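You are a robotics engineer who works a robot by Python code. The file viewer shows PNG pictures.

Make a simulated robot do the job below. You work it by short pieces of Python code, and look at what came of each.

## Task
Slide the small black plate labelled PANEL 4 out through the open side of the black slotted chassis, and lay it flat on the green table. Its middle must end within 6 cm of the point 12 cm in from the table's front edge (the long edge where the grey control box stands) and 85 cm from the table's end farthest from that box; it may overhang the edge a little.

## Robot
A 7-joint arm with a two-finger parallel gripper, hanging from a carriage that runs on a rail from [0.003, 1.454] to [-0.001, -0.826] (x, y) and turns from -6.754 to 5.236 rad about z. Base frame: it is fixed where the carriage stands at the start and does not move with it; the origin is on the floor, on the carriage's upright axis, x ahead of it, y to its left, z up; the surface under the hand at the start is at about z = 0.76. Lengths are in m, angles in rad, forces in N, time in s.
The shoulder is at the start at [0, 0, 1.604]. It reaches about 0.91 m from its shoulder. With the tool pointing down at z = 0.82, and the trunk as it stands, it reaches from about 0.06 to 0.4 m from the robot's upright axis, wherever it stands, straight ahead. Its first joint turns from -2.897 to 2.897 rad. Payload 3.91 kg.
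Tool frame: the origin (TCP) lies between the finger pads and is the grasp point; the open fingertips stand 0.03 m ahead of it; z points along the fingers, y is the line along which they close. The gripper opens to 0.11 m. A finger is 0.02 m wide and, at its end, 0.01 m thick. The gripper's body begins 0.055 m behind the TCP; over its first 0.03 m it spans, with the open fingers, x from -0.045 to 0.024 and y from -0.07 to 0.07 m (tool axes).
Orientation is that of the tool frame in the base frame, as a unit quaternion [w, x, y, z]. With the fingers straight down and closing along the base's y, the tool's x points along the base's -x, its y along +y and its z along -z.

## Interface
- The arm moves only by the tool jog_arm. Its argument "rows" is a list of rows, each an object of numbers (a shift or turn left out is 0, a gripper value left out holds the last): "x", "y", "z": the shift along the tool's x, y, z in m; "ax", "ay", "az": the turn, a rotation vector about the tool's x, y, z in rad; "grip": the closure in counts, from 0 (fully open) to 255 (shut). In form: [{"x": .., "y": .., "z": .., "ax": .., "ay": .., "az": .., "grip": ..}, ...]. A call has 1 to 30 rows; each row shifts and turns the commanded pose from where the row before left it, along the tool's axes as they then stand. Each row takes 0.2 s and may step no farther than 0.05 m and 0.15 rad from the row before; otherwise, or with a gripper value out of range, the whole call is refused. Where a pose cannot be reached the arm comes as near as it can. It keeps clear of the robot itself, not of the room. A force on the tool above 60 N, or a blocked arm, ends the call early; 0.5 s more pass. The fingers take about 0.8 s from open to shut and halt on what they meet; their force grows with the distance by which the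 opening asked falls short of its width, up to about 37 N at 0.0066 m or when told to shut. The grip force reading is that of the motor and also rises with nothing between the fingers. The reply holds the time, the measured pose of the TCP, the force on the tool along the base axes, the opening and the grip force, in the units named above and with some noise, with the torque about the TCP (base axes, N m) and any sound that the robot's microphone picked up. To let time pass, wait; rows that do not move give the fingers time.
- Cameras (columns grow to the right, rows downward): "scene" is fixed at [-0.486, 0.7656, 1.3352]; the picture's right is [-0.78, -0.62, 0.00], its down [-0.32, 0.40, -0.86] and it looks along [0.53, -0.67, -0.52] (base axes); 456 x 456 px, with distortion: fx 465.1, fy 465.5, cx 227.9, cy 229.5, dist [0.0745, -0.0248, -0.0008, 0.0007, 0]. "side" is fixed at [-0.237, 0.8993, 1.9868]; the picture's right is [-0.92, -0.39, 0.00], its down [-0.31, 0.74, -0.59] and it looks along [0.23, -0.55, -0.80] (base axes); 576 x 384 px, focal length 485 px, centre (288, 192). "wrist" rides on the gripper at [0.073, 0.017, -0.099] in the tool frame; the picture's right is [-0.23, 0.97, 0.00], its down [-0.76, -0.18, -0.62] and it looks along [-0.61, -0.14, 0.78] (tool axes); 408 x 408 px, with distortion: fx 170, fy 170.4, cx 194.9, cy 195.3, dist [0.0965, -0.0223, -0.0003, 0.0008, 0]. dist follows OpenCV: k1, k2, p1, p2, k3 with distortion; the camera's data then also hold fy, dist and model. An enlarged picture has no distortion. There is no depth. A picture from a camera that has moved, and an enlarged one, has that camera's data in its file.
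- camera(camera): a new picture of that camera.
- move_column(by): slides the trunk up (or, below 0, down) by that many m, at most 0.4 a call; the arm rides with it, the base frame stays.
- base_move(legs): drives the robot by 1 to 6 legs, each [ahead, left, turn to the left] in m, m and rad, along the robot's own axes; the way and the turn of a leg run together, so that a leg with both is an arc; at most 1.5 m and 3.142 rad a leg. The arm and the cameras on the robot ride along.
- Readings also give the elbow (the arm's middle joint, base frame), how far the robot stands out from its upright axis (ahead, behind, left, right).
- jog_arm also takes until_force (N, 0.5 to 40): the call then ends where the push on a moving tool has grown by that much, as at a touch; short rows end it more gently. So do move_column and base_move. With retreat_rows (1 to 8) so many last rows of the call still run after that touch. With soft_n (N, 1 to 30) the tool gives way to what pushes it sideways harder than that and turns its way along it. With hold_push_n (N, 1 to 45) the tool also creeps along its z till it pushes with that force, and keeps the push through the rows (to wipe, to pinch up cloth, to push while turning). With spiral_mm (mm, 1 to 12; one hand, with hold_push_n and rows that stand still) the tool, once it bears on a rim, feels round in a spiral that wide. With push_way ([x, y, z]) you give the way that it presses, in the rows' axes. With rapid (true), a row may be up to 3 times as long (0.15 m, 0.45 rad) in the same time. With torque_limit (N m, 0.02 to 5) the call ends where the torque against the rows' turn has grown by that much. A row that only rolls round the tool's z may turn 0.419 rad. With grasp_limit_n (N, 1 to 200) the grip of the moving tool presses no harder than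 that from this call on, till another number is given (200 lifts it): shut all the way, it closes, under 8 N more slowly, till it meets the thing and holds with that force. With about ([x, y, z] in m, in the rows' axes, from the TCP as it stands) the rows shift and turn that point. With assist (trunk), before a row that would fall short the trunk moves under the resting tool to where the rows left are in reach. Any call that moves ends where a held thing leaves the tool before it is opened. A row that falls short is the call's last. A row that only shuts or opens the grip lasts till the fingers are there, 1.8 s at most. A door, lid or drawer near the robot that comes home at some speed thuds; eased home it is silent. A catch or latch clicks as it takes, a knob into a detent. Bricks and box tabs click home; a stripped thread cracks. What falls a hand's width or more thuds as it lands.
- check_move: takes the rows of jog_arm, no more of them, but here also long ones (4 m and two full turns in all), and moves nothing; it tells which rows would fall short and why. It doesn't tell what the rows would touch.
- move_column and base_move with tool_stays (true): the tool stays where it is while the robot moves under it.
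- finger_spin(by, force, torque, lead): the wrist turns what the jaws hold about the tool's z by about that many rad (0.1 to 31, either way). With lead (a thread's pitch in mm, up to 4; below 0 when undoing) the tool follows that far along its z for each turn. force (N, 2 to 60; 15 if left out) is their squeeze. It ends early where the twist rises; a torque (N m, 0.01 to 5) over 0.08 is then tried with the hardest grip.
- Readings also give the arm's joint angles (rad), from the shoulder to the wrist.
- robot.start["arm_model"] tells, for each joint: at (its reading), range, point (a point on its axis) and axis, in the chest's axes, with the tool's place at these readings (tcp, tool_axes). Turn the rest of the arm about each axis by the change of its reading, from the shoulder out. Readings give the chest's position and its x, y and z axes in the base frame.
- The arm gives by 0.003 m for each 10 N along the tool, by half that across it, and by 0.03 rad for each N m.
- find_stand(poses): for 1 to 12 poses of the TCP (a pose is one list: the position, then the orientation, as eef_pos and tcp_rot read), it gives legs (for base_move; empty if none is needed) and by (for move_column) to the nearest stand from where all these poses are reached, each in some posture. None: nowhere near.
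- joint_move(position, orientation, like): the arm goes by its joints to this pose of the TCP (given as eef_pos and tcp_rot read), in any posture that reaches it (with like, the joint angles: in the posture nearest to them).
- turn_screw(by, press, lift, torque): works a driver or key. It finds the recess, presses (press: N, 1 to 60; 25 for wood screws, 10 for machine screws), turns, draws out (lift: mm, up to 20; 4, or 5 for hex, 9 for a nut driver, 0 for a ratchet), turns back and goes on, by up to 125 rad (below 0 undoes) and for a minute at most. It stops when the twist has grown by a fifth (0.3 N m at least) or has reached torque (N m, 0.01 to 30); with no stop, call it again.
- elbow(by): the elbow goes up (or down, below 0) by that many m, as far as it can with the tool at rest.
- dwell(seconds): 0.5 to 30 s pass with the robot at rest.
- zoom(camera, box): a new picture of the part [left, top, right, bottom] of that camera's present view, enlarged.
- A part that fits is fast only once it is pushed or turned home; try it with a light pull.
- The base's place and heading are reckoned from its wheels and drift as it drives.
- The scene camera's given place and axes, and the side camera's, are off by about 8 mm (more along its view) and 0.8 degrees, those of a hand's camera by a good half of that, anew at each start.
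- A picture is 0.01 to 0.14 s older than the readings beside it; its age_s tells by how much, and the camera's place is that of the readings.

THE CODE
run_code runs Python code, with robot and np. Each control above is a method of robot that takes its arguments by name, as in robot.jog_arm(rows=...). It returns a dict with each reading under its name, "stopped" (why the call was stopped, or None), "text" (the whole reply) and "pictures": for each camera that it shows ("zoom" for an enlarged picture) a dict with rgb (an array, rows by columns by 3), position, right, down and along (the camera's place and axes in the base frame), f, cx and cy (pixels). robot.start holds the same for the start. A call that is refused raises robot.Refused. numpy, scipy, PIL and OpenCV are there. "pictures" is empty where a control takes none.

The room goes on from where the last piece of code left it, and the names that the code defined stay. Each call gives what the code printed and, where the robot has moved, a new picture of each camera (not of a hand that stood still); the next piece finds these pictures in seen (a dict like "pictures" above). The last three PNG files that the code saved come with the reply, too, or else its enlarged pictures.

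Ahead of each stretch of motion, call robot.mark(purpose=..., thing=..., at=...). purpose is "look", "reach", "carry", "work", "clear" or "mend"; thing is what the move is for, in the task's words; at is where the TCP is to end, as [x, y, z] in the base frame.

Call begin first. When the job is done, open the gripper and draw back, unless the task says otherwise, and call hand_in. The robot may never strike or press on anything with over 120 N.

Request:
begin()

```text
The code runs in /workdir/runs/start0.
t: 0.0
eef_pos: [0.3284, -0.2396, 1.0191]
tcp_rot: [0.0, 0.0, 1.0, -0.001]
force: [0.2, -0.3, -0.6]
moment: [0.01, 0.0, 0.03]
width: 0.11
gripper_force: 0.1
joint angles: [0.421, 0.072, 0.225, 1.531, -0.016, -1.599, -0.646]
elbow: [0.0534, -0.0331, 1.2521]
trunk travel left (down, up): [-0.526, 0.054]
robot x, y, heading: [0.0005, -0.001, -0.001]
stands out: [0.383, 0.094, 0.094, 0.31]
chest position: [-0.0004, 0.0008, 1.6031]
chest axes: [[1.0, 0.0, 0.0], [0.0, 1.0, 0.0], [0.0, 0.0, 1.0]]
at 0 s; pictures: scene, wrist, side
```

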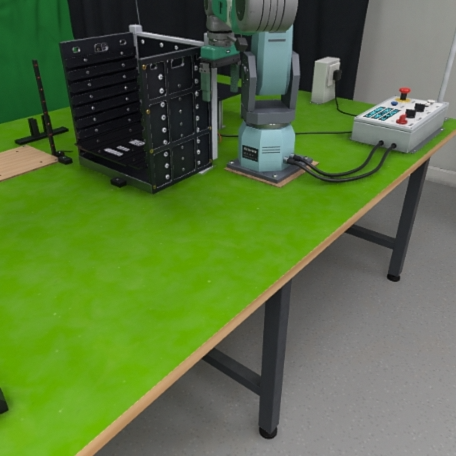

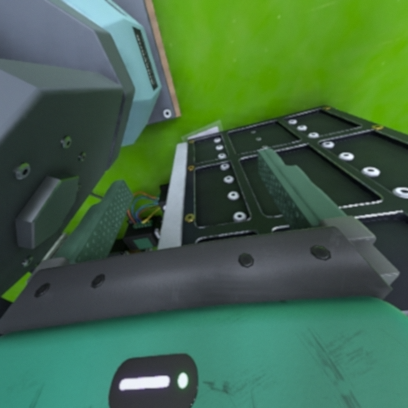

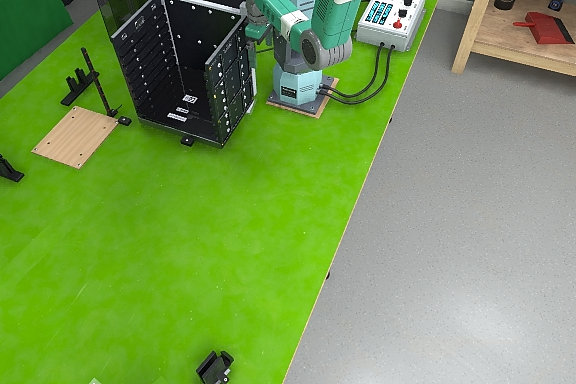

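```python
print(robot.start.keys())
print(robot.start['arm_model'])
for k,v in robot.start['pictures'].items():
    print(k,{a:(b if a!='rgb' else b.shape) for a,b in v.items()})
z1=robot.zoom(camera='side',box=[110,0,270,160])
z2=robot.zoom(camera='scene',box=[55,30,225,200])
z3=robot.zoom(camera='scene',box=[75,115,165,205])
print(z1['text'])
```

```text
dict_keys(['stopped', 'text', 't', 'eef_pos', 'tcp_rot', 'force', 'moment', 'width', 'gripper_force', 'joint angles', 'elbow', 'trunk travel left (down, up)', 'robot x, y, heading', 'stands out', 'chest position', 'chest axes', 'pictures', 'arm_model'])
{'at': [0.42062, 0.07086, 0.22602, 1.53048, -0.01571, -1.59942, -0.64647], 'range': [[-2.86234, 2.86234], [-1.15192, 2.16421], [-2.56563, 2.56563], [0.03491, 2.56563], [-2.86234, 2.86234], [-2.00713, 2.00713], [-3.00197, 3.00197]], 'point': [[0.0, 0.0, 0.1028], [0.0, 0.0, 0.0], [0.0069, -0.0031, -0.1064], [0.0529, -0.0328, -0.3521], [0.142, -0.0994, -0.3864], [0.3289, -0.2404, -0.3797], [0.3289, -0.2404, -0.4497]], 'axis': [[0.0, 0.0, -1.0], [-0.4083, -0.9129, 0.0], [0.0646, -0.0289, -0.9975], [-0.6019, -0.7984, -0.0159], [0.7979, -0.6021, 0.0287], [-0.6024, -0.7982, -0.0001], [0.0001, 0.0001, -1.0]], 'slides': [False, False, False, False, False, False, False], 'tcp': [0.3289, -0.2404, -0.5847], 'tool_axes': [[-1.0, -0.0001, -0.0001], [-0.0001, 1.0, 0.0001], [0.0001, 0.0001, -1.0]]}
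scene {'position': array([-0.486 ,  0.7656,  1.3352]), 'right': array([-0.7822, -0.623 ,  0.    ]), 'down': array([-0.3223,  0.4046, -0.8558]), 'along': array([ 0.5332, -0.6694, -0.5173]), 'f': 465.1, 'cx': 227.9, 'cy': 229.5, 'fy': 465.5, 'dist': array([ 0.0745, -0.0248, -0.0008,  0.0007,  0.    ]), 'model': 'radial', 'age_s': 0.059, 'rgb': (456, 456, 3)}
wrist {'position': array([ 0.2552, -0.224 ,  1.1178]), 'right': array([ 2.280e-01,  9.737e-01, -6.000e-04]), 'down': array([ 0.7615, -0.178 ,  0.6233]), 'along': array([ 0.6067, -0.1426, -0.782 ]), 'f': 170.0, 'cx': 194.9, 'cy': 195.3, 'fy': 170.4, 'dist': array([ 0.0965, -0.0223, -0.0003,  0.0008,  0.    ]), 'model': 'radial', 'age_s': 0.039, 'rgb': (408, 408, 3)}
side {'position': array([-0.237 ,  0.8993,  1.9868]), 'right': array([-0.9223, -0.3865,  0.    ]), 'down': array([-0.3108,  0.7418, -0.5943]), 'along': array([ 0.2297, -0.5481, -0.8042]), 'f': 485.2, 'cx': 288.0, 'cy': 192.0, 'age_s': 0.097, 'rgb': (384, 576, 3)}
2.40 times; it has an f, cx and cy of its own
at 0 s; pictures: 002_zoom.png, 003_zoom.png, 004_zoom.png
```

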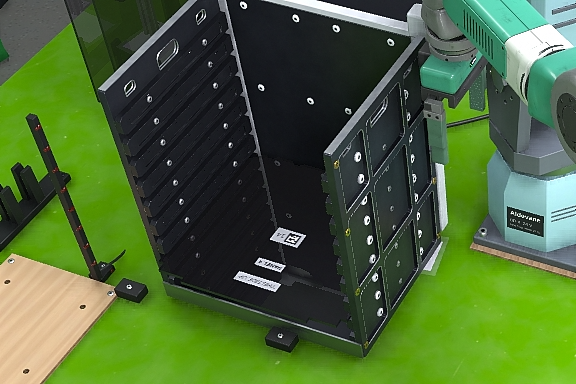

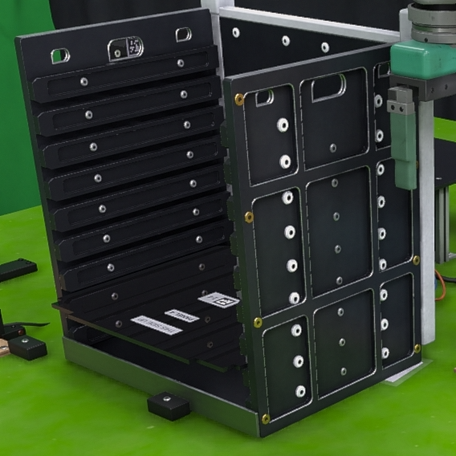

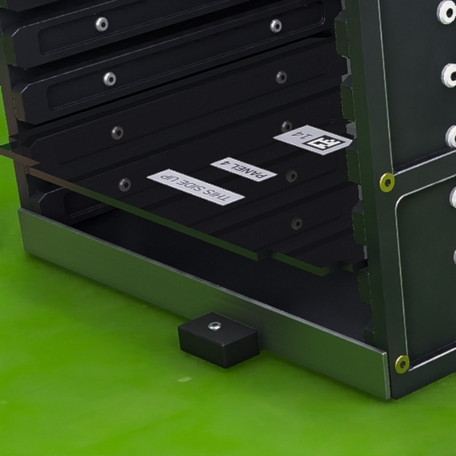

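```python
from PIL import Image
import cv2
Z={}
def zm(name,cam,box,scale=2,gamma=0.6):
    r=robot.zoom(camera=cam,box=box)
    p=r['pictures']['zoom']; Z[name]=p
    im=(255*(p['rgb']/255.)**gamma).astype(np.uint8)
    Image.fromarray(im).resize((im.shape[1]*scale,im.shape[0]*scale),Image.LANCZOS).save(name+'.png')
    print(name,{a:(b if a!='rgb' else b.shape) for a,b in p.items()})
    return p
zm('a','scene',[70,110,166,206])
zm('b','side',[130,85,235,155])
zm('c','side',[100,0,340,160])
```

```text
a {'position': array([-0.486 ,  0.7656,  1.3352]), 'right': array([-0.7822, -0.623 ,  0.    ]), 'down': array([-0.3223,  0.4046, -0.8558]), 'along': array([ 0.5332, -0.6694, -0.5173]), 'f': 2223.6, 'cx': 749.6, 'cy': 567.0, 'age_s': 0.059, 'rgb': (456, 456, 3)}
b {'position': array([-0.237 ,  0.8993,  1.9868]), 'right': array([-0.9223, -0.3865,  0.    ]), 'down': array([-0.3108,  0.7418, -0.5943]), 'along': array([ 0.2297, -0.5481, -0.8042]), 'f': 2661.9, 'cx': 866.7, 'cy': 587.0, 'age_s': 0.097, 'rgb': (384, 576, 3)}
c {'position': array([-0.237 ,  0.8993,  1.9868]), 'right': array([-0.9223, -0.3865,  0.    ]), 'down': array([-0.3108,  0.7418, -0.5943]), 'along': array([ 0.2297, -0.5481, -0.8042]), 'f': 1164.6, 'cx': 451.2, 'cy': 460.8, 'age_s': 0.097, 'rgb': (384, 576, 3)}
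at 0 s; pictures: a.png, b.png, c.png
```

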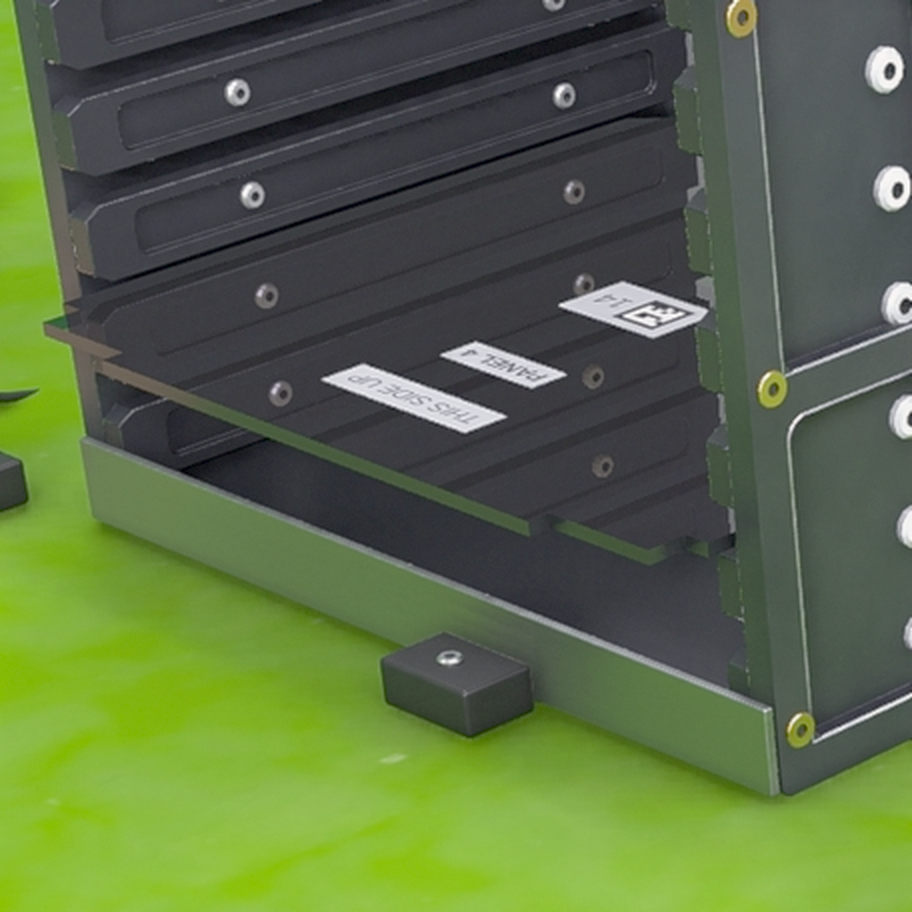

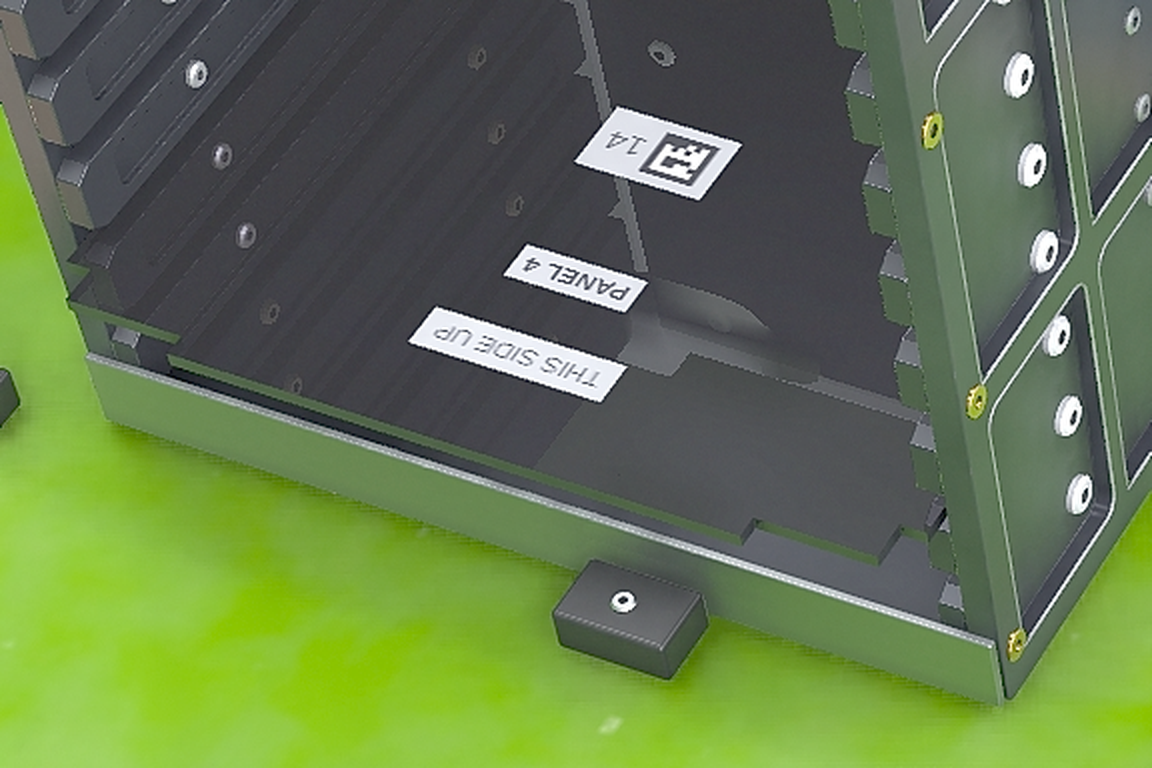

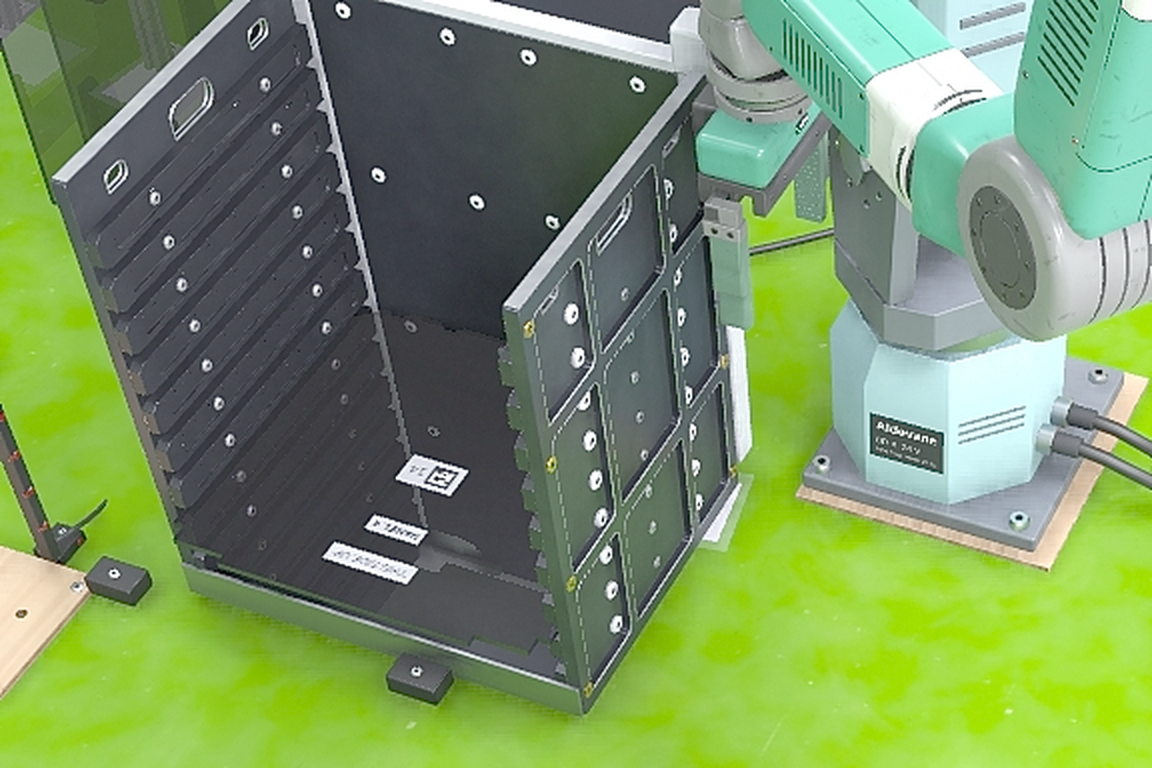

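```python
def ray(p,u,v,s=1):
    u=(u+0.5)/s-0.5; v=(v+0.5)/s-0.5
    if 'dist' in p:
        K=np.array([[p['f'],0,p['cx']],[0,p['fy'],p['cy']],[0,0,1]])
        x,y=cv2.undistortPoints(np.array([[[u,v]]],float),K,np.array(p['dist'],float))[0,0]
    else:
        x,y=(u-p['cx'])/p['f'],(v-p['cy'])/p['f']
    d=np.array(p['right'])*x+np.array(p['down'])*y+np.array(p['along'])
    return np.array(p['position']),d/np.linalg.norm(d)
def tri(*rays):
    A=np.zeros((3,3));b=np.zeros(3)
    for o,d in rays:
        M=np.eye(3)-np.outer(d,d);A+=M;b+=M@o
    X=np.linalg.solve(A,b)
    return X,max(np.linalg.norm(np.cross(X-o,d)) for o,d in rays)
def onz(r,z):
    o,d=r; return o+d*(z-o[2])/d[2]
def proj(p,X,s=1):
    X=np.array(X)-p['position']
    c=np.array([X@p['right'],X@p['down'],X@p['along']])
    if 'dist' in p:
        K=np.array([[p['f'],0,p['cx']],[0,p['fy'],p['cy']],[0,0,1]])
        uv=cv2.projectPoints(c.reshape(1,3),np.zeros(3),np.zeros(3),K,np.array(p['dist'],float))[0][0,0]
    else:
        uv=np.array([p['cx']+p['f']*c[0]/c[2],p['cy']+p['f']*c[1]/c[2]])
    return (uv+0.5)*s-0.5
np.set_printoptions(precision=4,suppress=True,linewidth=150)
M={'tsu1':((321,379),(409,342)),'tsu2':((362,364),(437,307)),'tsu3':((507,415),(628,367)),'tsu4':((467,433),(603,402)),
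'p1':((441,354),(503,273)),'p2':((478,341),(526,244)),'p3':((566,375),(648,283)),'p4':((530,389),(628,312)),
't1':((558,304),(575,162)),'t2':((622,281),(617,107)),'t4':((655,338),(700,200)),
'tabR':((530,523),(742,535)),'cornR':((650,552),(878,553)),'cornL':((45,322),(68,298)),'tabL':((99,360),(168,356)),
'chR':((779,795),(1003,703)),'chL':((94,518),(107,419)),'lipR':((771,711),(996,645)),'lipL':((83,438),(87,355)),'screw':((449,657),(623,601)),
'brass1':((800,730),(1016,644)),'brass2':((770,389),(976,401)),'brass3':((741,17),(932,130))}
P={}
for k,(a,b) in M.items():
    X,e=tri(ray(Z['a'],*a,2),ray(Z['b'],*b,2));P[k]=X;print(k,X,round(e,4))
zm('d','scene',[0,0,456,456],2,0.8)
zm('e','side',[0,0,576,384],2,0.8)
```

```text
tsu1 [ 0.5869 -0.0142  0.8344] 0.006
tsu2 [ 0.5869 -0.0302  0.8344] 0.0062
tsu3 [ 0.5204 -0.0306  0.8343] 0.0061
tsu4 [ 0.5205 -0.0153  0.8335] 0.0062
p1 [ 0.5767 -0.0521  0.8333] 0.0059
p2 [ 0.5769 -0.0666  0.833 ] 0.0056
p3 [ 0.5337 -0.0654  0.8331] 0.0063
p4 [ 0.5329 -0.051   0.8335] 0.0068
t1 [ 0.5813 -0.1036  0.8334] 0.0061
t2 [ 0.5823 -0.1313  0.8328] 0.006
t4 [ 0.5378 -0.105   0.832 ] 0.0061
tabR [0.4555 0.0165 0.833 ] 0.0065
cornR [0.416  0.0067 0.8317] 0.0068
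cornL [0.6927 0.0094 0.8344] 0.0056
tabL [0.65   0.0201 0.8356] 0.0059
chR [ 0.3943 -0.0131  0.7544] 0.0066
chL [ 0.7132 -0.009   0.7567] 0.0058
lipR [ 0.3929 -0.0121  0.7822] 0.0068
lipL [ 0.7134 -0.0102  0.7842] 0.0057
screw [0.5124 0.0077 0.7716] 0.0065
brass1 [ 0.3926 -0.0222  0.7724] 0.0069
brass2 [ 0.393  -0.0226  0.8767] 0.0067
brass3 [ 0.3934 -0.0238  0.9807] 0.006
d {'position': array([-0.486 ,  0.7656,  1.3352]), 'right': array([-0.7822, -0.623 ,  0.    ]), 'down': array([-0.3223,  0.4046, -0.8558]), 'along': array([ 0.5332, -0.6694, -0.5173]), 'f': 472.5, 'cx': 228.1, 'cy': 229.1, 'age_s': 0.059, 'rgb': (456, 456, 3)}
e {'position': array([-0.237 ,  0.8993,  1.9868]), 'right': array([-0.9223, -0.3865,  0.    ]), 'down': array([-0.3108,  0.7418, -0.5943]), 'along': array([ 0.2297, -0.5481, -0.8042]), 'f': 485.2, 'cx': 288.0, 'cy': 192.0, 'age_s': 0.097, 'rgb': (384, 576, 3)}
at 0 s; pictures: d.png, e.png
```

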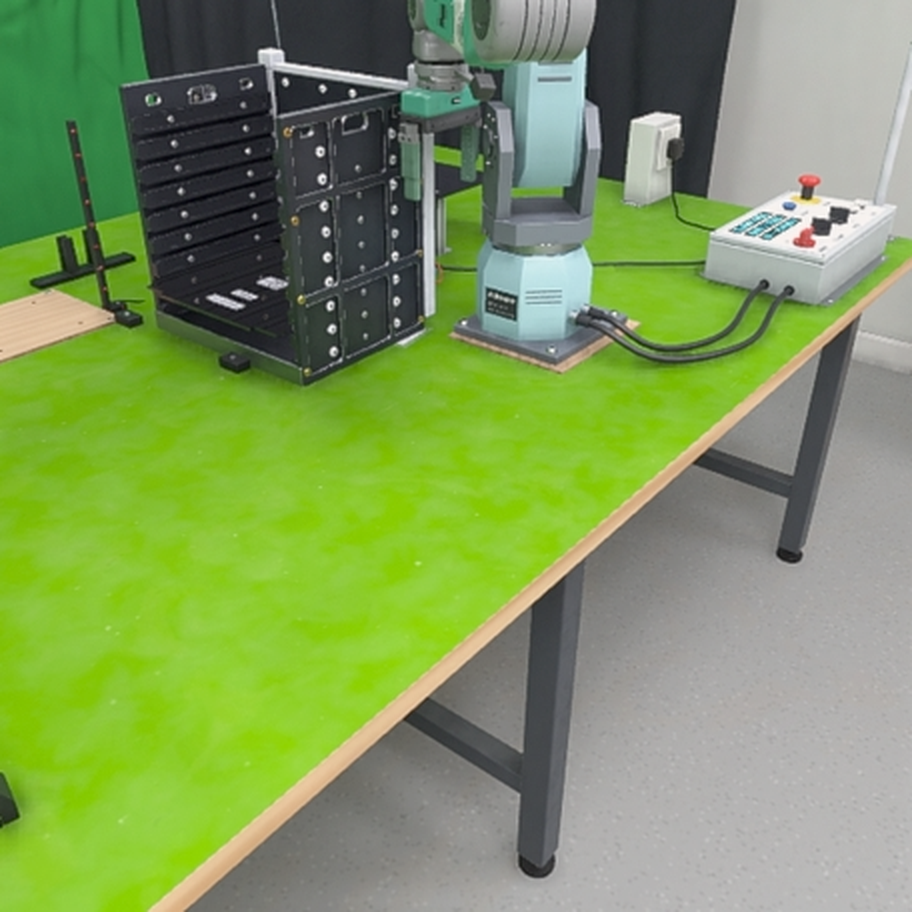

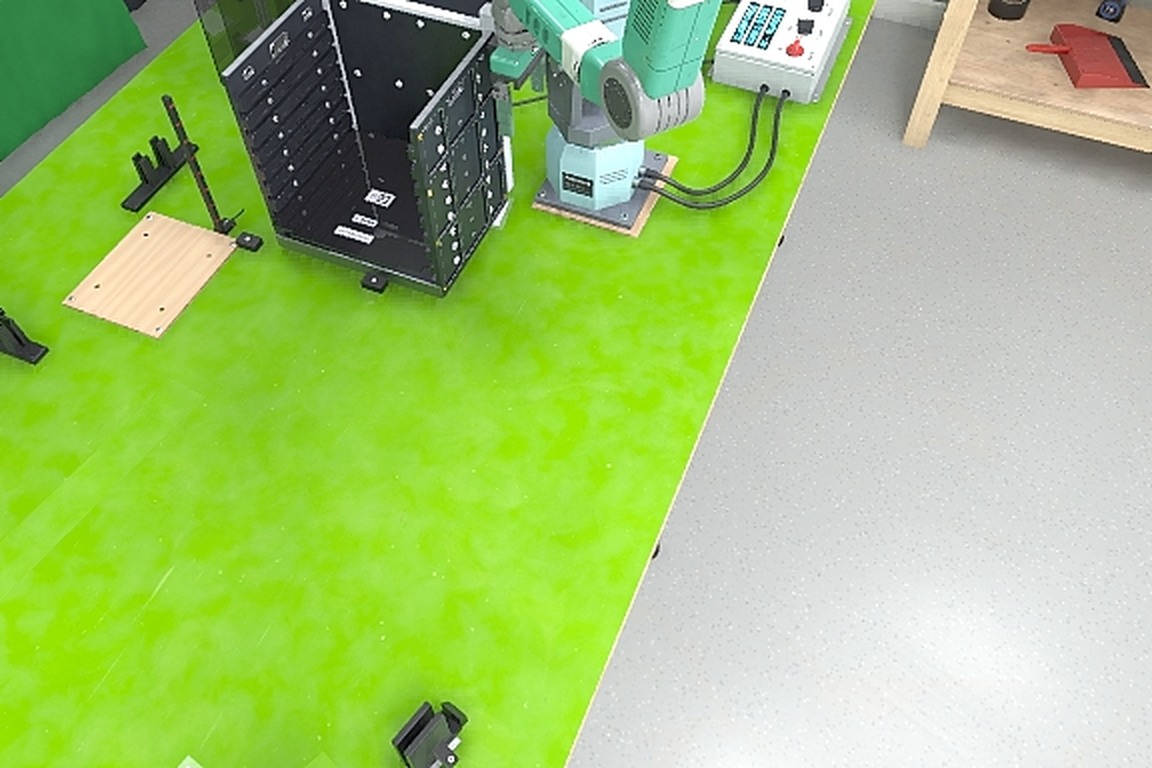

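```python
zt=0.757
for uv in [(872,0),(829,118),(778,243),(712,405),(657,540),(565,767)]:
    print('side front',onz(ray(Z['e'],*uv,2),zt))
for uv in [(911,257),(720,420),(540,574),(400,695),(150,910)]:
    print('scene front',onz(ray(Z['d'],*uv,2),zt))
for uv in [(0,196),(195,24)]:
    print('side back',onz(ray(Z['e'],*uv,2),zt))
for uv in [(911,238),(700,198),(610,180)]:
    print('scene end',onz(ray(Z['d'],*uv,2),zt))
for n,uv in {'bl':(0,767),'wood1':(63,301),'wood2':(157,336),'wood3':(238,240),'wood4':(150,212),'clamp':(35,362),'thing':(425,760),'thing2':(395,745),'thing3':(465,720),'tape':(190,757),'tape2':(322,755),'base1':(532,205),'base2':(637,236),'base3':(678,158)}.items():
    print(n,onz(ray(Z['e'],*uv,2),zt))
for n,uv in {'backL':(372,308),'backR':(503,337),'frontL':(175,540)}.items():
    print(n,onz(ray(Z['c'],*uv,2),0.833))
print('top front R',tri(ray(Z['c'],510,303,2),ray(Z['d'],279,118,2)))
print('top front L',tri(ray(Z['c'],58,177,2),ray(Z['d'],122,84,2)))
print('finger',tri(ray(Z['c'],735,328,2),ray(Z['d'],413,199,2)))
print(proj(Z['c'],[0.3284,-0.2396+0.06,0.989],2),proj(Z['d'],[0.3284,-0.2396+0.06,0.989],2))
print(proj(Z['c'],[0.3284,-0.2396-0.06,0.989],2),proj(Z['d'],[0.3284,-0.2396-0.06,0.989],2))
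zm('f','side',[60,284,310,384],2,0.7)
zm('g','scene',[180,0,320,140],2,0.7)
zm('h','side',[220,0,370,100],2,0.7)
```

```text
side front [-0.0813 -1.176   0.757 ]
side front [-0.093  -0.7361  0.757 ]
side front [-0.0939 -0.363   0.757 ]
side front [-0.0949  0.0164  0.757 ]
side front [-0.0956  0.2686  0.757 ]
side front [-0.0971  0.6019  0.757 ]
scene front [-0.0956 -1.0577  0.757 ]
scene front [-0.0922 -0.265   0.757 ]
scene front [-0.0908  0.1379  0.757 ]
scene front [-0.091   0.3459  0.757 ]
scene front [-0.0907  0.5945  0.757 ]
side back [1.2593 0.0733 0.757 ]
side back [ 1.2549 -0.5166  0.757 ]
scene end [-0.0626 -1.1714  0.757 ]
scene end [ 0.3791 -1.1701  0.757 ]
scene end [ 0.6083 -1.1765  0.757 ]
bl [0.5388 0.8684 0.757 ]
wood1 [0.9788 0.234  0.757 ]
wood2 [0.7855 0.2354 0.757 ]
wood3 [ 0.79   -0.0006  0.757 ]
wood4 [0.9783 0.0013 0.757 ]
clamp [0.9323 0.3553 0.757 ]
thing [0.0644 0.6606 0.757 ]
thing2 [0.107  0.6591 0.757 ]
thing3 [0.041  0.5982 0.757 ]
tape [0.3321 0.769  0.757 ]
tape2 [0.1839 0.7043 0.757 ]
base1 [ 0.3466 -0.2832  0.757 ]
base2 [ 0.1419 -0.283   0.757 ]
base3 [ 0.1433 -0.5082  0.757 ]
backL [ 0.6929 -0.2689  0.833 ]
backR [ 0.5842 -0.2777  0.833 ]
frontL [0.6918 0.003  0.833 ]
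top front R (array([ 0.4044, -0.0229,  1.1034]), np.float64(0.006555712070119684))
top front L (array([ 0.7119, -0.0174,  1.1092]), np.float64(0.004563398764031581))
finger (array([ 0.3442, -0.1899,  0.9798]), np.float64(0.004926936242247878))
[743.1913 336.5137] [420.1724 194.2982]
[817.7674 230.2983] [475.6488 175.7191]
f {'position': array([-0.237 ,  0.8993,  1.9868]), 'right': array([-0.9223, -0.3865,  0.    ]), 'down': array([-0.3108,  0.7418, -0.5943]), 'along': array([ 0.2297, -0.5481, -0.8042]), 'f': 1118.0, 'cx': 525.3, 'cy': -58.4, 'age_s': 0.097, 'rgb': (384, 576, 3)}
g {'position': array([-0.486 ,  0.7656,  1.3352]), 'right': array([-0.7822, -0.623 ,  0.    ]), 'down': array([-0.3223,  0.4046, -0.8558]), 'along': array([ 0.5332, -0.6694, -0.5173]), 'f': 1522.2, 'cx': 156.2, 'cy': 739.9, 'age_s': 0.059, 'rgb': (456, 456, 3)}
h {'position': array([-0.237 ,  0.8993,  1.9868]), 'right': array([-0.9223, -0.3865,  0.    ]), 'down': array([-0.3108,  0.7418, -0.5943]), 'along': array([ 0.2297, -0.5481, -0.8042]), 'f': 1863.3, 'cx': 261.1, 'cy': 737.3, 'age_s': 0.097, 'rgb': (384, 576, 3)}
at 0 s; pictures: f.png, g.png, h.png
```

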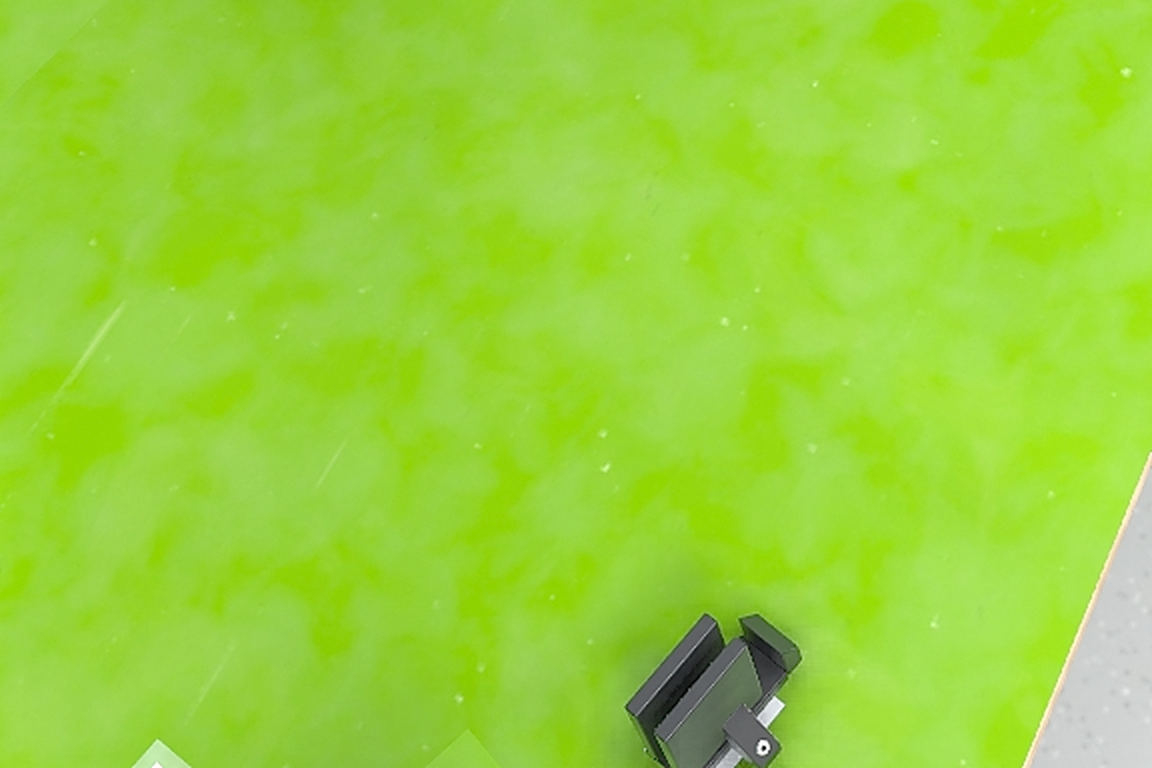

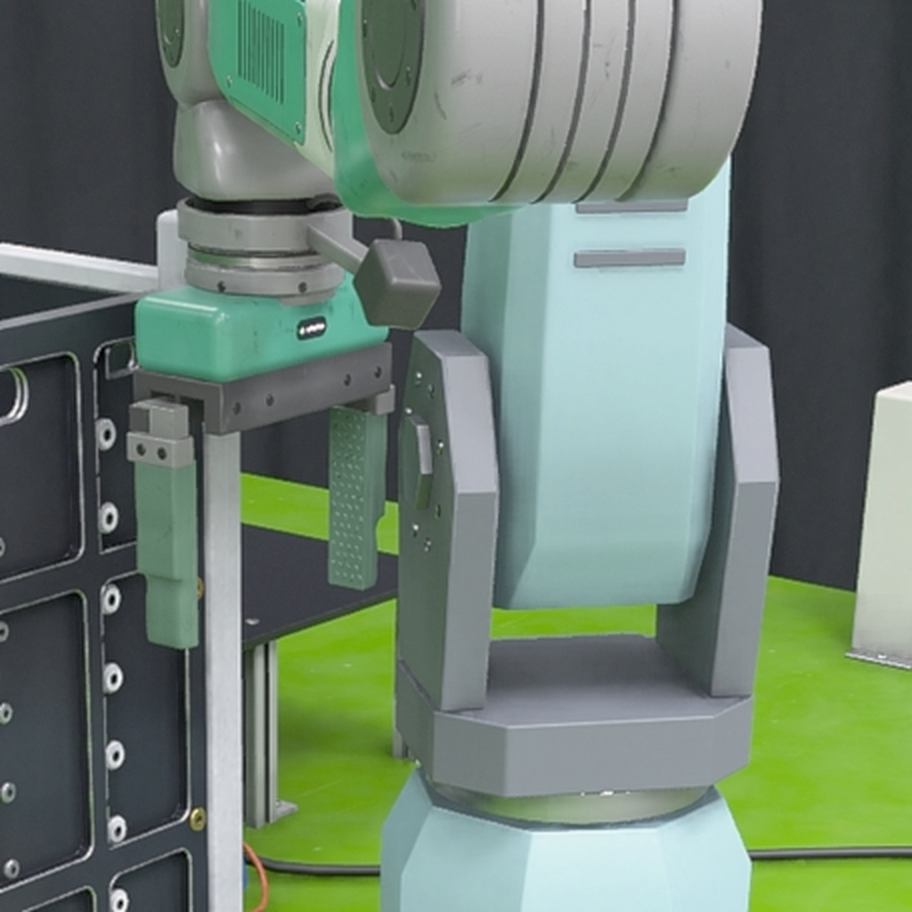

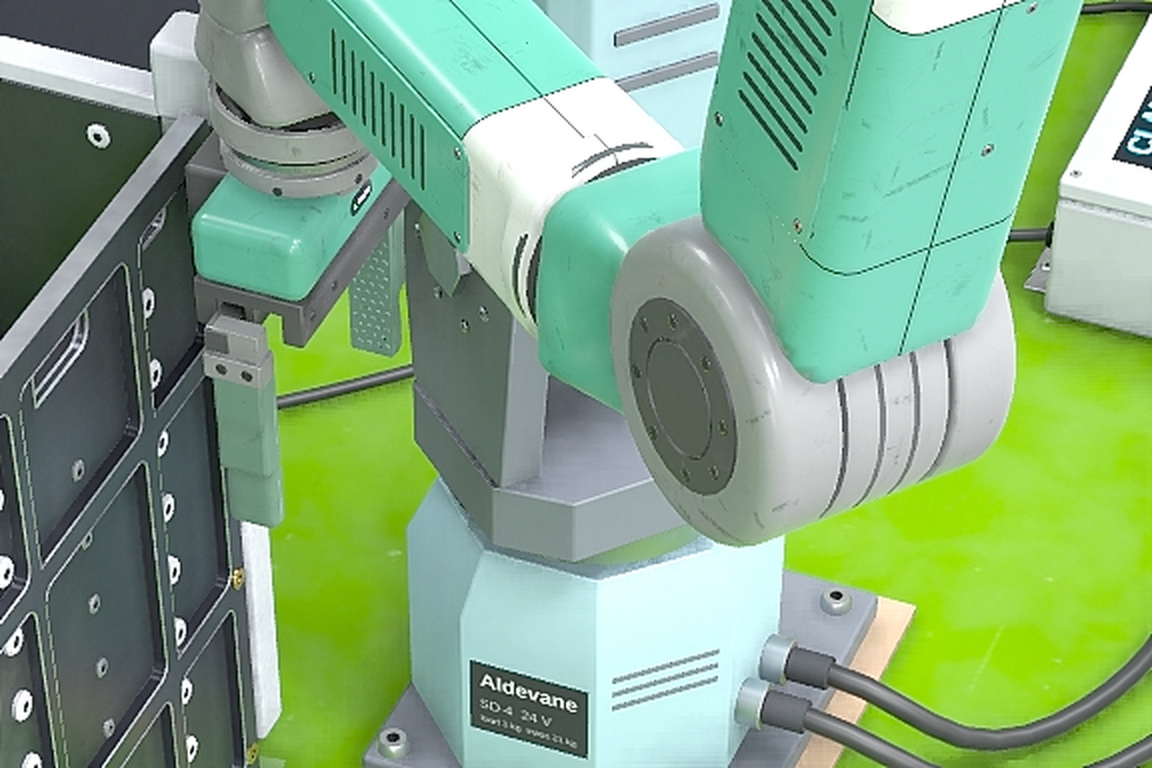

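```python
for uv in [(536,868),(789,556)]:
    print('foot',onz(ray(Z['d'],*uv,2),0.0))
for uv in [(652,552),(777,241)]:
    print('foot side',onz(ray(Z['e'],*uv,2),0.0))
zm('w0','wrist',[140,60,408,328],2,0.7)
zm('w1','wrist',[60,70,300,310],2,0.7)
zm('i','scene',[130,40,290,200],2,0.7)
```

```text
foot [ 0.0072 -0.0561  0.    ]
foot [ 0.0101 -1.102   0.    ]
foot side [-0.0085 -0.087   0.    ]
foot side [-0.001  -1.1467 -0.    ]
w0 {'position': array([ 0.2552, -0.224 ,  1.1178]), 'right': array([ 0.228 ,  0.9737, -0.0006]), 'down': array([ 0.7615, -0.178 ,  0.6233]), 'along': array([ 0.6067, -0.1426, -0.782 ]), 'f': 273.1, 'cx': 92.6, 'cy': 205.7, 'age_s': 0.039, 'rgb': (408, 408, 3)}
w1 {'position': array([ 0.2552, -0.224 ,  1.1178]), 'right': array([ 0.228 ,  0.9737, -0.0006]), 'down': array([ 0.7615, -0.178 ,  0.6233]), 'along': array([ 0.6067, -0.1426, -0.782 ]), 'f': 300.7, 'cx': 227.9, 'cy': 212.2, 'age_s': 0.039, 'rgb': (408, 408, 3)}
i {'position': array([-0.486 ,  0.7656,  1.3352]), 'right': array([-0.7822, -0.623 ,  0.    ]), 'down': array([-0.3223,  0.4046, -0.8558]), 'along': array([ 0.5332, -0.6694, -0.5173]), 'f': 1329.2, 'cx': 278.9, 'cy': 537.1, 'age_s': 0.059, 'rgb': (456, 456, 3)}
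at 0 s; pictures: w0.png, w1.png, i.png
```

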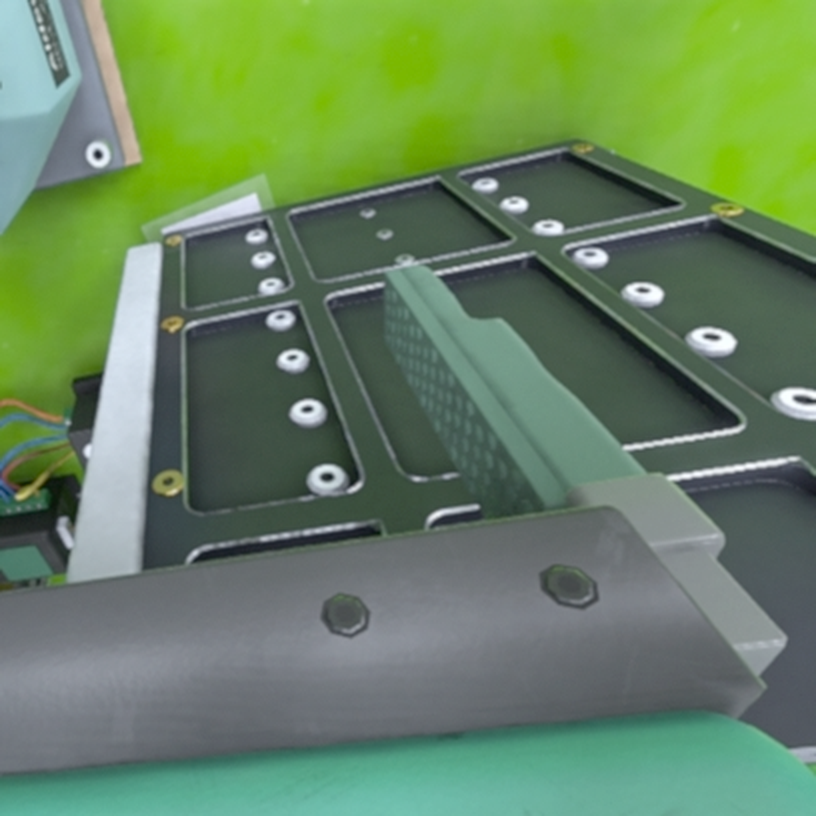

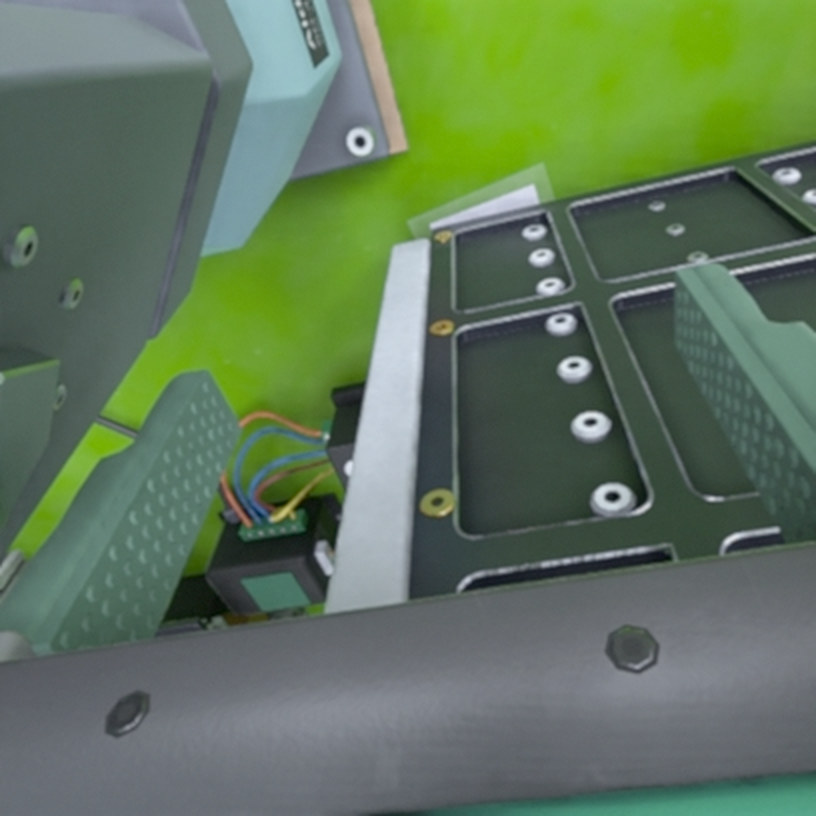

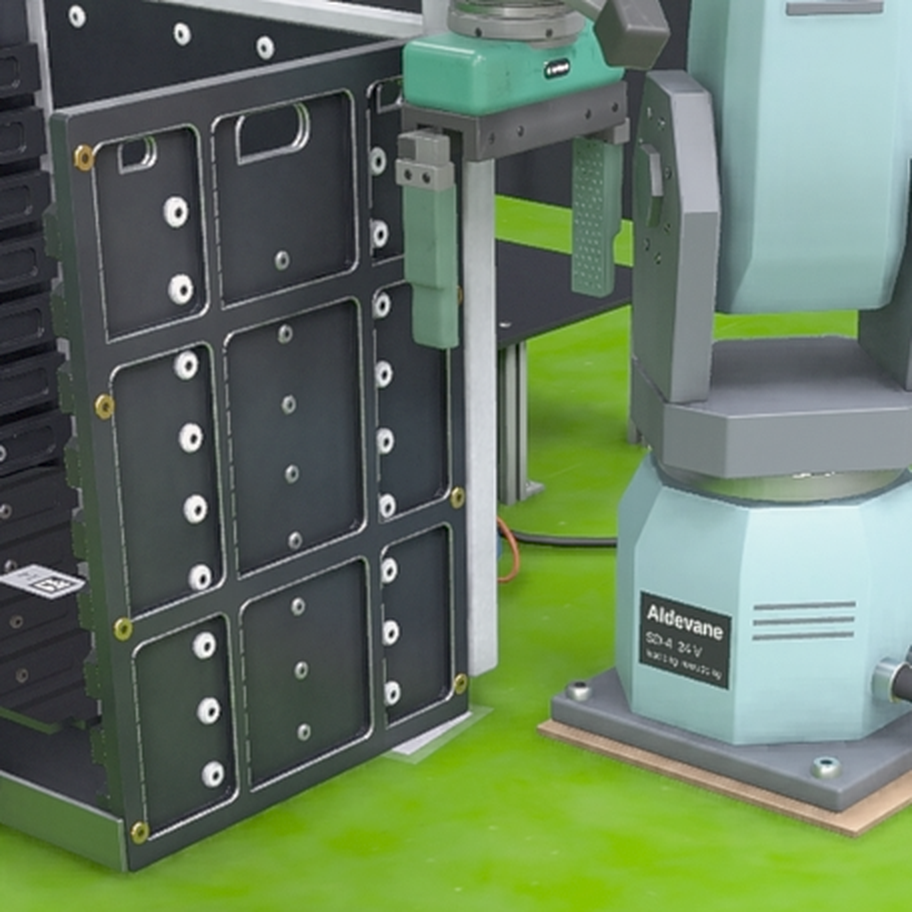

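```python
from scipy.spatial.transform import Rotation as Rot, Slerp
from scipy.optimize import least_squares
camof={'a':'scene','d':'scene','g':'scene','i':'scene','b':'side','c':'side','e':'side','f':'side','h':'side','w0':'wrist','w1':'wrist'}
OBS={k:[('a',)+a,('b',)+b] for k,(a,b) in M.items()}
OBS['brass1']+= [('w0',583,148),('i',140,833)]
OBS['brass2']+= [('w0',727,209),('i',123,629)]
OBS['bb1']=[('w0',173,241),('i',460,683),('h',253,752)]
OBS['bb2']=[('w0',172,324),('i',458,497),('h',238,578),('g',198,819)]
OBS['s1']=[('w0',485,184),('i',213,774),('b',1081,494)]
OBS['s2']=[('w0',514,203),('i',209,711),('b',1070,415)]
OBS['s3']=[('w0',548,226),('i',205,645),('b',1058,335)]
OBS['s4']=[('w0',591,255),('i',201,577),('b',1046,251)]
OBS['s5']=[('w0',643,292),('i',197,509),('b',1034,165)]
OBS['s6']=[('w0',712,339),('i',192,438),('b',1021,75)]
OBS['wcorner']=[('w0',141,162),('i',538,727),('c',796,492)]
OBS['bolt']=[('w0',97,154),('i',577,686),('h',393,738)]
OBS['fR1']=[('w1',207,371),('g',362,589),('h',392,356)]   # far finger inner tip corner, -x side
OBS['fR2']=[('w1',241,430),('g',329,583),('h',354,347)]
OBS['gs1']=[('g',237,408),('w0',569,585)]
OBS['gs2']=[('g',269,400),('w0',345,614)]
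KNOWN={'fR1':([0.3284-0.01,-0.2396-0.055,0.9891],0.002),'fR2':([0.3284+0.01,-0.2396-0.055,0.9891],0.002)}
PLATE=['tsu1','tsu2','tsu3','tsu4','p1','p2','p3','p4','t1','t2','t4','tabR','cornR','cornL','tabL']
CI={'scene':0,'side':1,'wrist':2}
def corr(p,c):
    q=dict(p); R=np.array([p['right'],p['down'],p['along']]).T
    q['position']=np.array(p['position'])+R@c[:3]
    R2=R@Rot.from_rotvec(c[3:]).as_matrix()
    q['right'],q['down'],q['along']=R2.T
    return q
def BA(verbose=True):
    names=list(OBS)
    X0=np.array([tri(*[ray(Z[o[0]],o[1],o[2],2) for o in OBS[n]])[0] for n in names])
    def res(v):
        C=v[:18].reshape(3,6);X=v[18:].reshape(-1,3);r=[]
        ZZ={k:corr(Z[k],C[CI[camof[k]]]) for k in camof}
        D=dict(zip(names,X))
        for n in names:
            for o in OBS[n]:
                r+=list((proj(ZZ[o[0]],D[n],2)-np.array(o[1:]))/1.5)
        for n,(x,s) in KNOWN.items(): r+=list((D[n]-x)/s)
        zs=np.array([D[n][2] for n in PLATE]); r+=list((zs-zs.mean())/0.0015)
        r+=list((D['brass3']-D['brass1'])[:2]/0.001)
        r+=[(D['bb1']-D['brass1'])[2]/0.0007,(D['bb2']-D['brass2'])[2]/0.0007]
        for i,k in enumerate([1,1,0.55]):
            r+=list(C[i,:3]/(np.array([.005,.005,.009])*k))+list(C[i,3:]/(0.009*k))
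        return np.array(r)
    s=least_squares(res,np.r_[np.zeros(18),X0.ravel()],loss='soft_l1',x_scale=0.01)
    C=s.x[:18].reshape(3,6);D=dict(zip(names,s.x[18:].reshape(-1,3)))
    if verbose:
        print(C,np.sqrt(np.mean(s.fun**2)))
        for n in names: print(n,D[n])
    return C,D
C,D=BA()
def ZC(k): return corr(Z[k],C[CI[camof[k]]])
print('foot',[onz(ray(ZC('d'),*uv,2),0.0) for uv in [(536,868),(789,556)]])
print('foot',[onz(ray(ZC('e'),*uv,2),0.0) for uv in [(652,552),(777,241)]])
zt=0.76
print([onz(ray(ZC('e'),*uv,2),zt) for uv in [(829,118),(712,405),(565,767)]])
print([onz(ray(ZC('d'),*uv,2),zt) for uv in [(911,257),(540,574),(150,910),(911,238),(700,198)]])
```

```text
[[ 0.0057 -0.0059 -0.0058 -0.0005  0.0047 -0.0066]
 [-0.0023  0.0021  0.0028 -0.0037  0.0026  0.0043]
 [ 0.0054 -0.0052  0.0022 -0.0018  0.0055  0.0038]] 0.4253928580045944
tsu1 [ 0.5724 -0.0089  0.8404]
tsu2 [ 0.5721 -0.0246  0.8406]
tsu3 [ 0.5059 -0.0245  0.841 ]
tsu4 [ 0.5061 -0.0094  0.8401]
p1 [ 0.5613 -0.0458  0.8401]
p2 [ 0.5611 -0.0597  0.8401]
p3 [ 0.5184 -0.0584  0.8403]
p4 [ 0.518  -0.0446  0.8403]
t1 [ 0.5651 -0.0961  0.8406]
t2 [ 0.5655 -0.123   0.8405]
t4 [ 0.5215 -0.0968  0.8399]
tabR [0.4419 0.0222 0.8398]
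cornR [0.4022 0.0131 0.8392]
cornL [0.6781 0.0137 0.8395]
tabL [0.6361 0.0241 0.8406]
chR [ 0.3808 -0.007   0.7622]
chL [ 0.699  -0.0054  0.7616]
lipR [ 0.3794 -0.0058  0.7899]
lipL [ 0.699  -0.0063  0.7891]
screw [0.4989 0.0125 0.7779]
brass1 [ 0.3788 -0.0156  0.7805]
brass2 [ 0.379  -0.0152  0.8844]
brass3 [ 0.3789 -0.0154  0.988 ]
bb1 [ 0.3786 -0.2532  0.7806]
bb2 [ 0.3785 -0.2525  0.8845]
s1 [ 0.3838 -0.0711  0.7899]
s2 [ 0.3836 -0.0711  0.824 ]
s3 [ 0.3836 -0.071   0.8578]
s4 [ 0.3835 -0.0708  0.8921]
s5 [ 0.3836 -0.071   0.9256]
s6 [ 0.3836 -0.0709  0.9596]
wcorner [ 0.3328 -0.2624  0.7652]
bolt [ 0.3193 -0.2814  0.7858]
fR1 [ 0.3193 -0.2951  0.9898]
fR2 [ 0.3382 -0.2955  0.9892]
gs1 [ 0.305  -0.1934  1.0835]
gs2 [ 0.3054 -0.2138  1.0833]
foot [array([-0.0047, -0.07  ,  0.    ]), array([-0.0006, -1.1296,  0.    ])]
foot [array([-0.0142, -0.0764,  0.    ]), array([-0.0124, -1.1284,  0.    ])]
[array([-0.1016, -0.7149,  0.76  ]), array([-0.0996,  0.028 ,  0.76  ]), array([-0.0986,  0.6084,  0.76  ])]
[array([-0.0988, -1.0977,  0.76  ]), array([-0.0971,  0.127 ,  0.76  ]), array([-0.0981,  0.5885,  0.76  ]), array([-0.0651, -1.2146,  0.76  ]), array([ 0.3809, -1.2036,  0.76  ])]
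at 0 s; pictures: none, as the robot has not moved
```

```python
AM=robot.start['arm_model']
q0=np.array(AM['at']);RNG=np.array(AM['range']);PT=np.array(AM['point']);AX=np.array(AM['axis']);AX/=np.linalg.norm(AX,axis=1)[:,None]
def fk(q,chest=(0,0,1.6035),yaw=0):
    R=Rot.from_euler('z',yaw).as_matrix();t=np.array(chest,float);pts=[];axs=[]
    for i in range(7):
        p=R@PT[i]+t;a=R@AX[i];pts.append(p);axs.append(a)
        Ri=Rot.from_rotvec(a*(q[i]-q0[i])).as_matrix()
        R=Ri@R;t=Ri@(t-p)+p
    return R@np.array(AM['tcp'])+t,R@np.array(AM['tool_axes']).T,np.array(pts),np.array(axs)
def quat(R):
    x,y,z,w=Rot.from_matrix(R).as_quat();return [w,x,y,z]
def rmat(q): return Rot.from_quat([q[1],q[2],q[3],q[0]]).as_matrix()
Rz=lambda a:Rot.from_euler('z',a).as_matrix()
RA=np.array([[1,0,0],[0,0,1],[0,-1,0]],float).T
RB=np.array([[-1,0,0],[0,0,-1],[0,-1,0]],float).T
for n,R in (('A',RA),('B',RB)):
    g=[0.539,0.01,0.838]+quat(R);o=[0.539,0.33,0.838]+quat(R);p=[-0.135,0.21,0.763]+quat(Rz(np.pi/2)@R);p2=[-0.21,0.21,0.763]+quat(Rz(np.pi/2)@R)
    for ps in ([g,o],[g,o,p,p2]):
        r=robot.find_stand(poses=ps);print(n,r['text'])
r=robot.check_move(rows=[{'x':0.03,'y':0.1},{'y':0.25}]);print(r)
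print(fk(np.zeros(7))[2],fk(np.zeros(7))[0])
```

```text
A legs: [[0.0005, 0.2983, 0.0]]
by: -0.5
A legs: [[0.0005, 0.2983, 0.0]]
by: -0.5
B legs: [[0.0005, 0.2983, 0.0]]
by: -0.5
B legs: [[0.0005, 0.2983, 0.0]]
by: -0.5
{'stopped': None, 'text': 'every row is in reach', 'every row is in reach': '', 'pictures': {}}
[[ 0.      0.      1.7063]
 [ 0.      0.      1.6035]
 [ 0.     -0.      1.4968]
 [ 0.0375  0.0001  1.2479]
 [ 0.     -0.      1.1377]
 [ 0.      0.      0.9035]
 [ 0.      0.      0.8335]] [-0.      0.      0.6985]
at 0 s; pictures: scene, wrist, side
```

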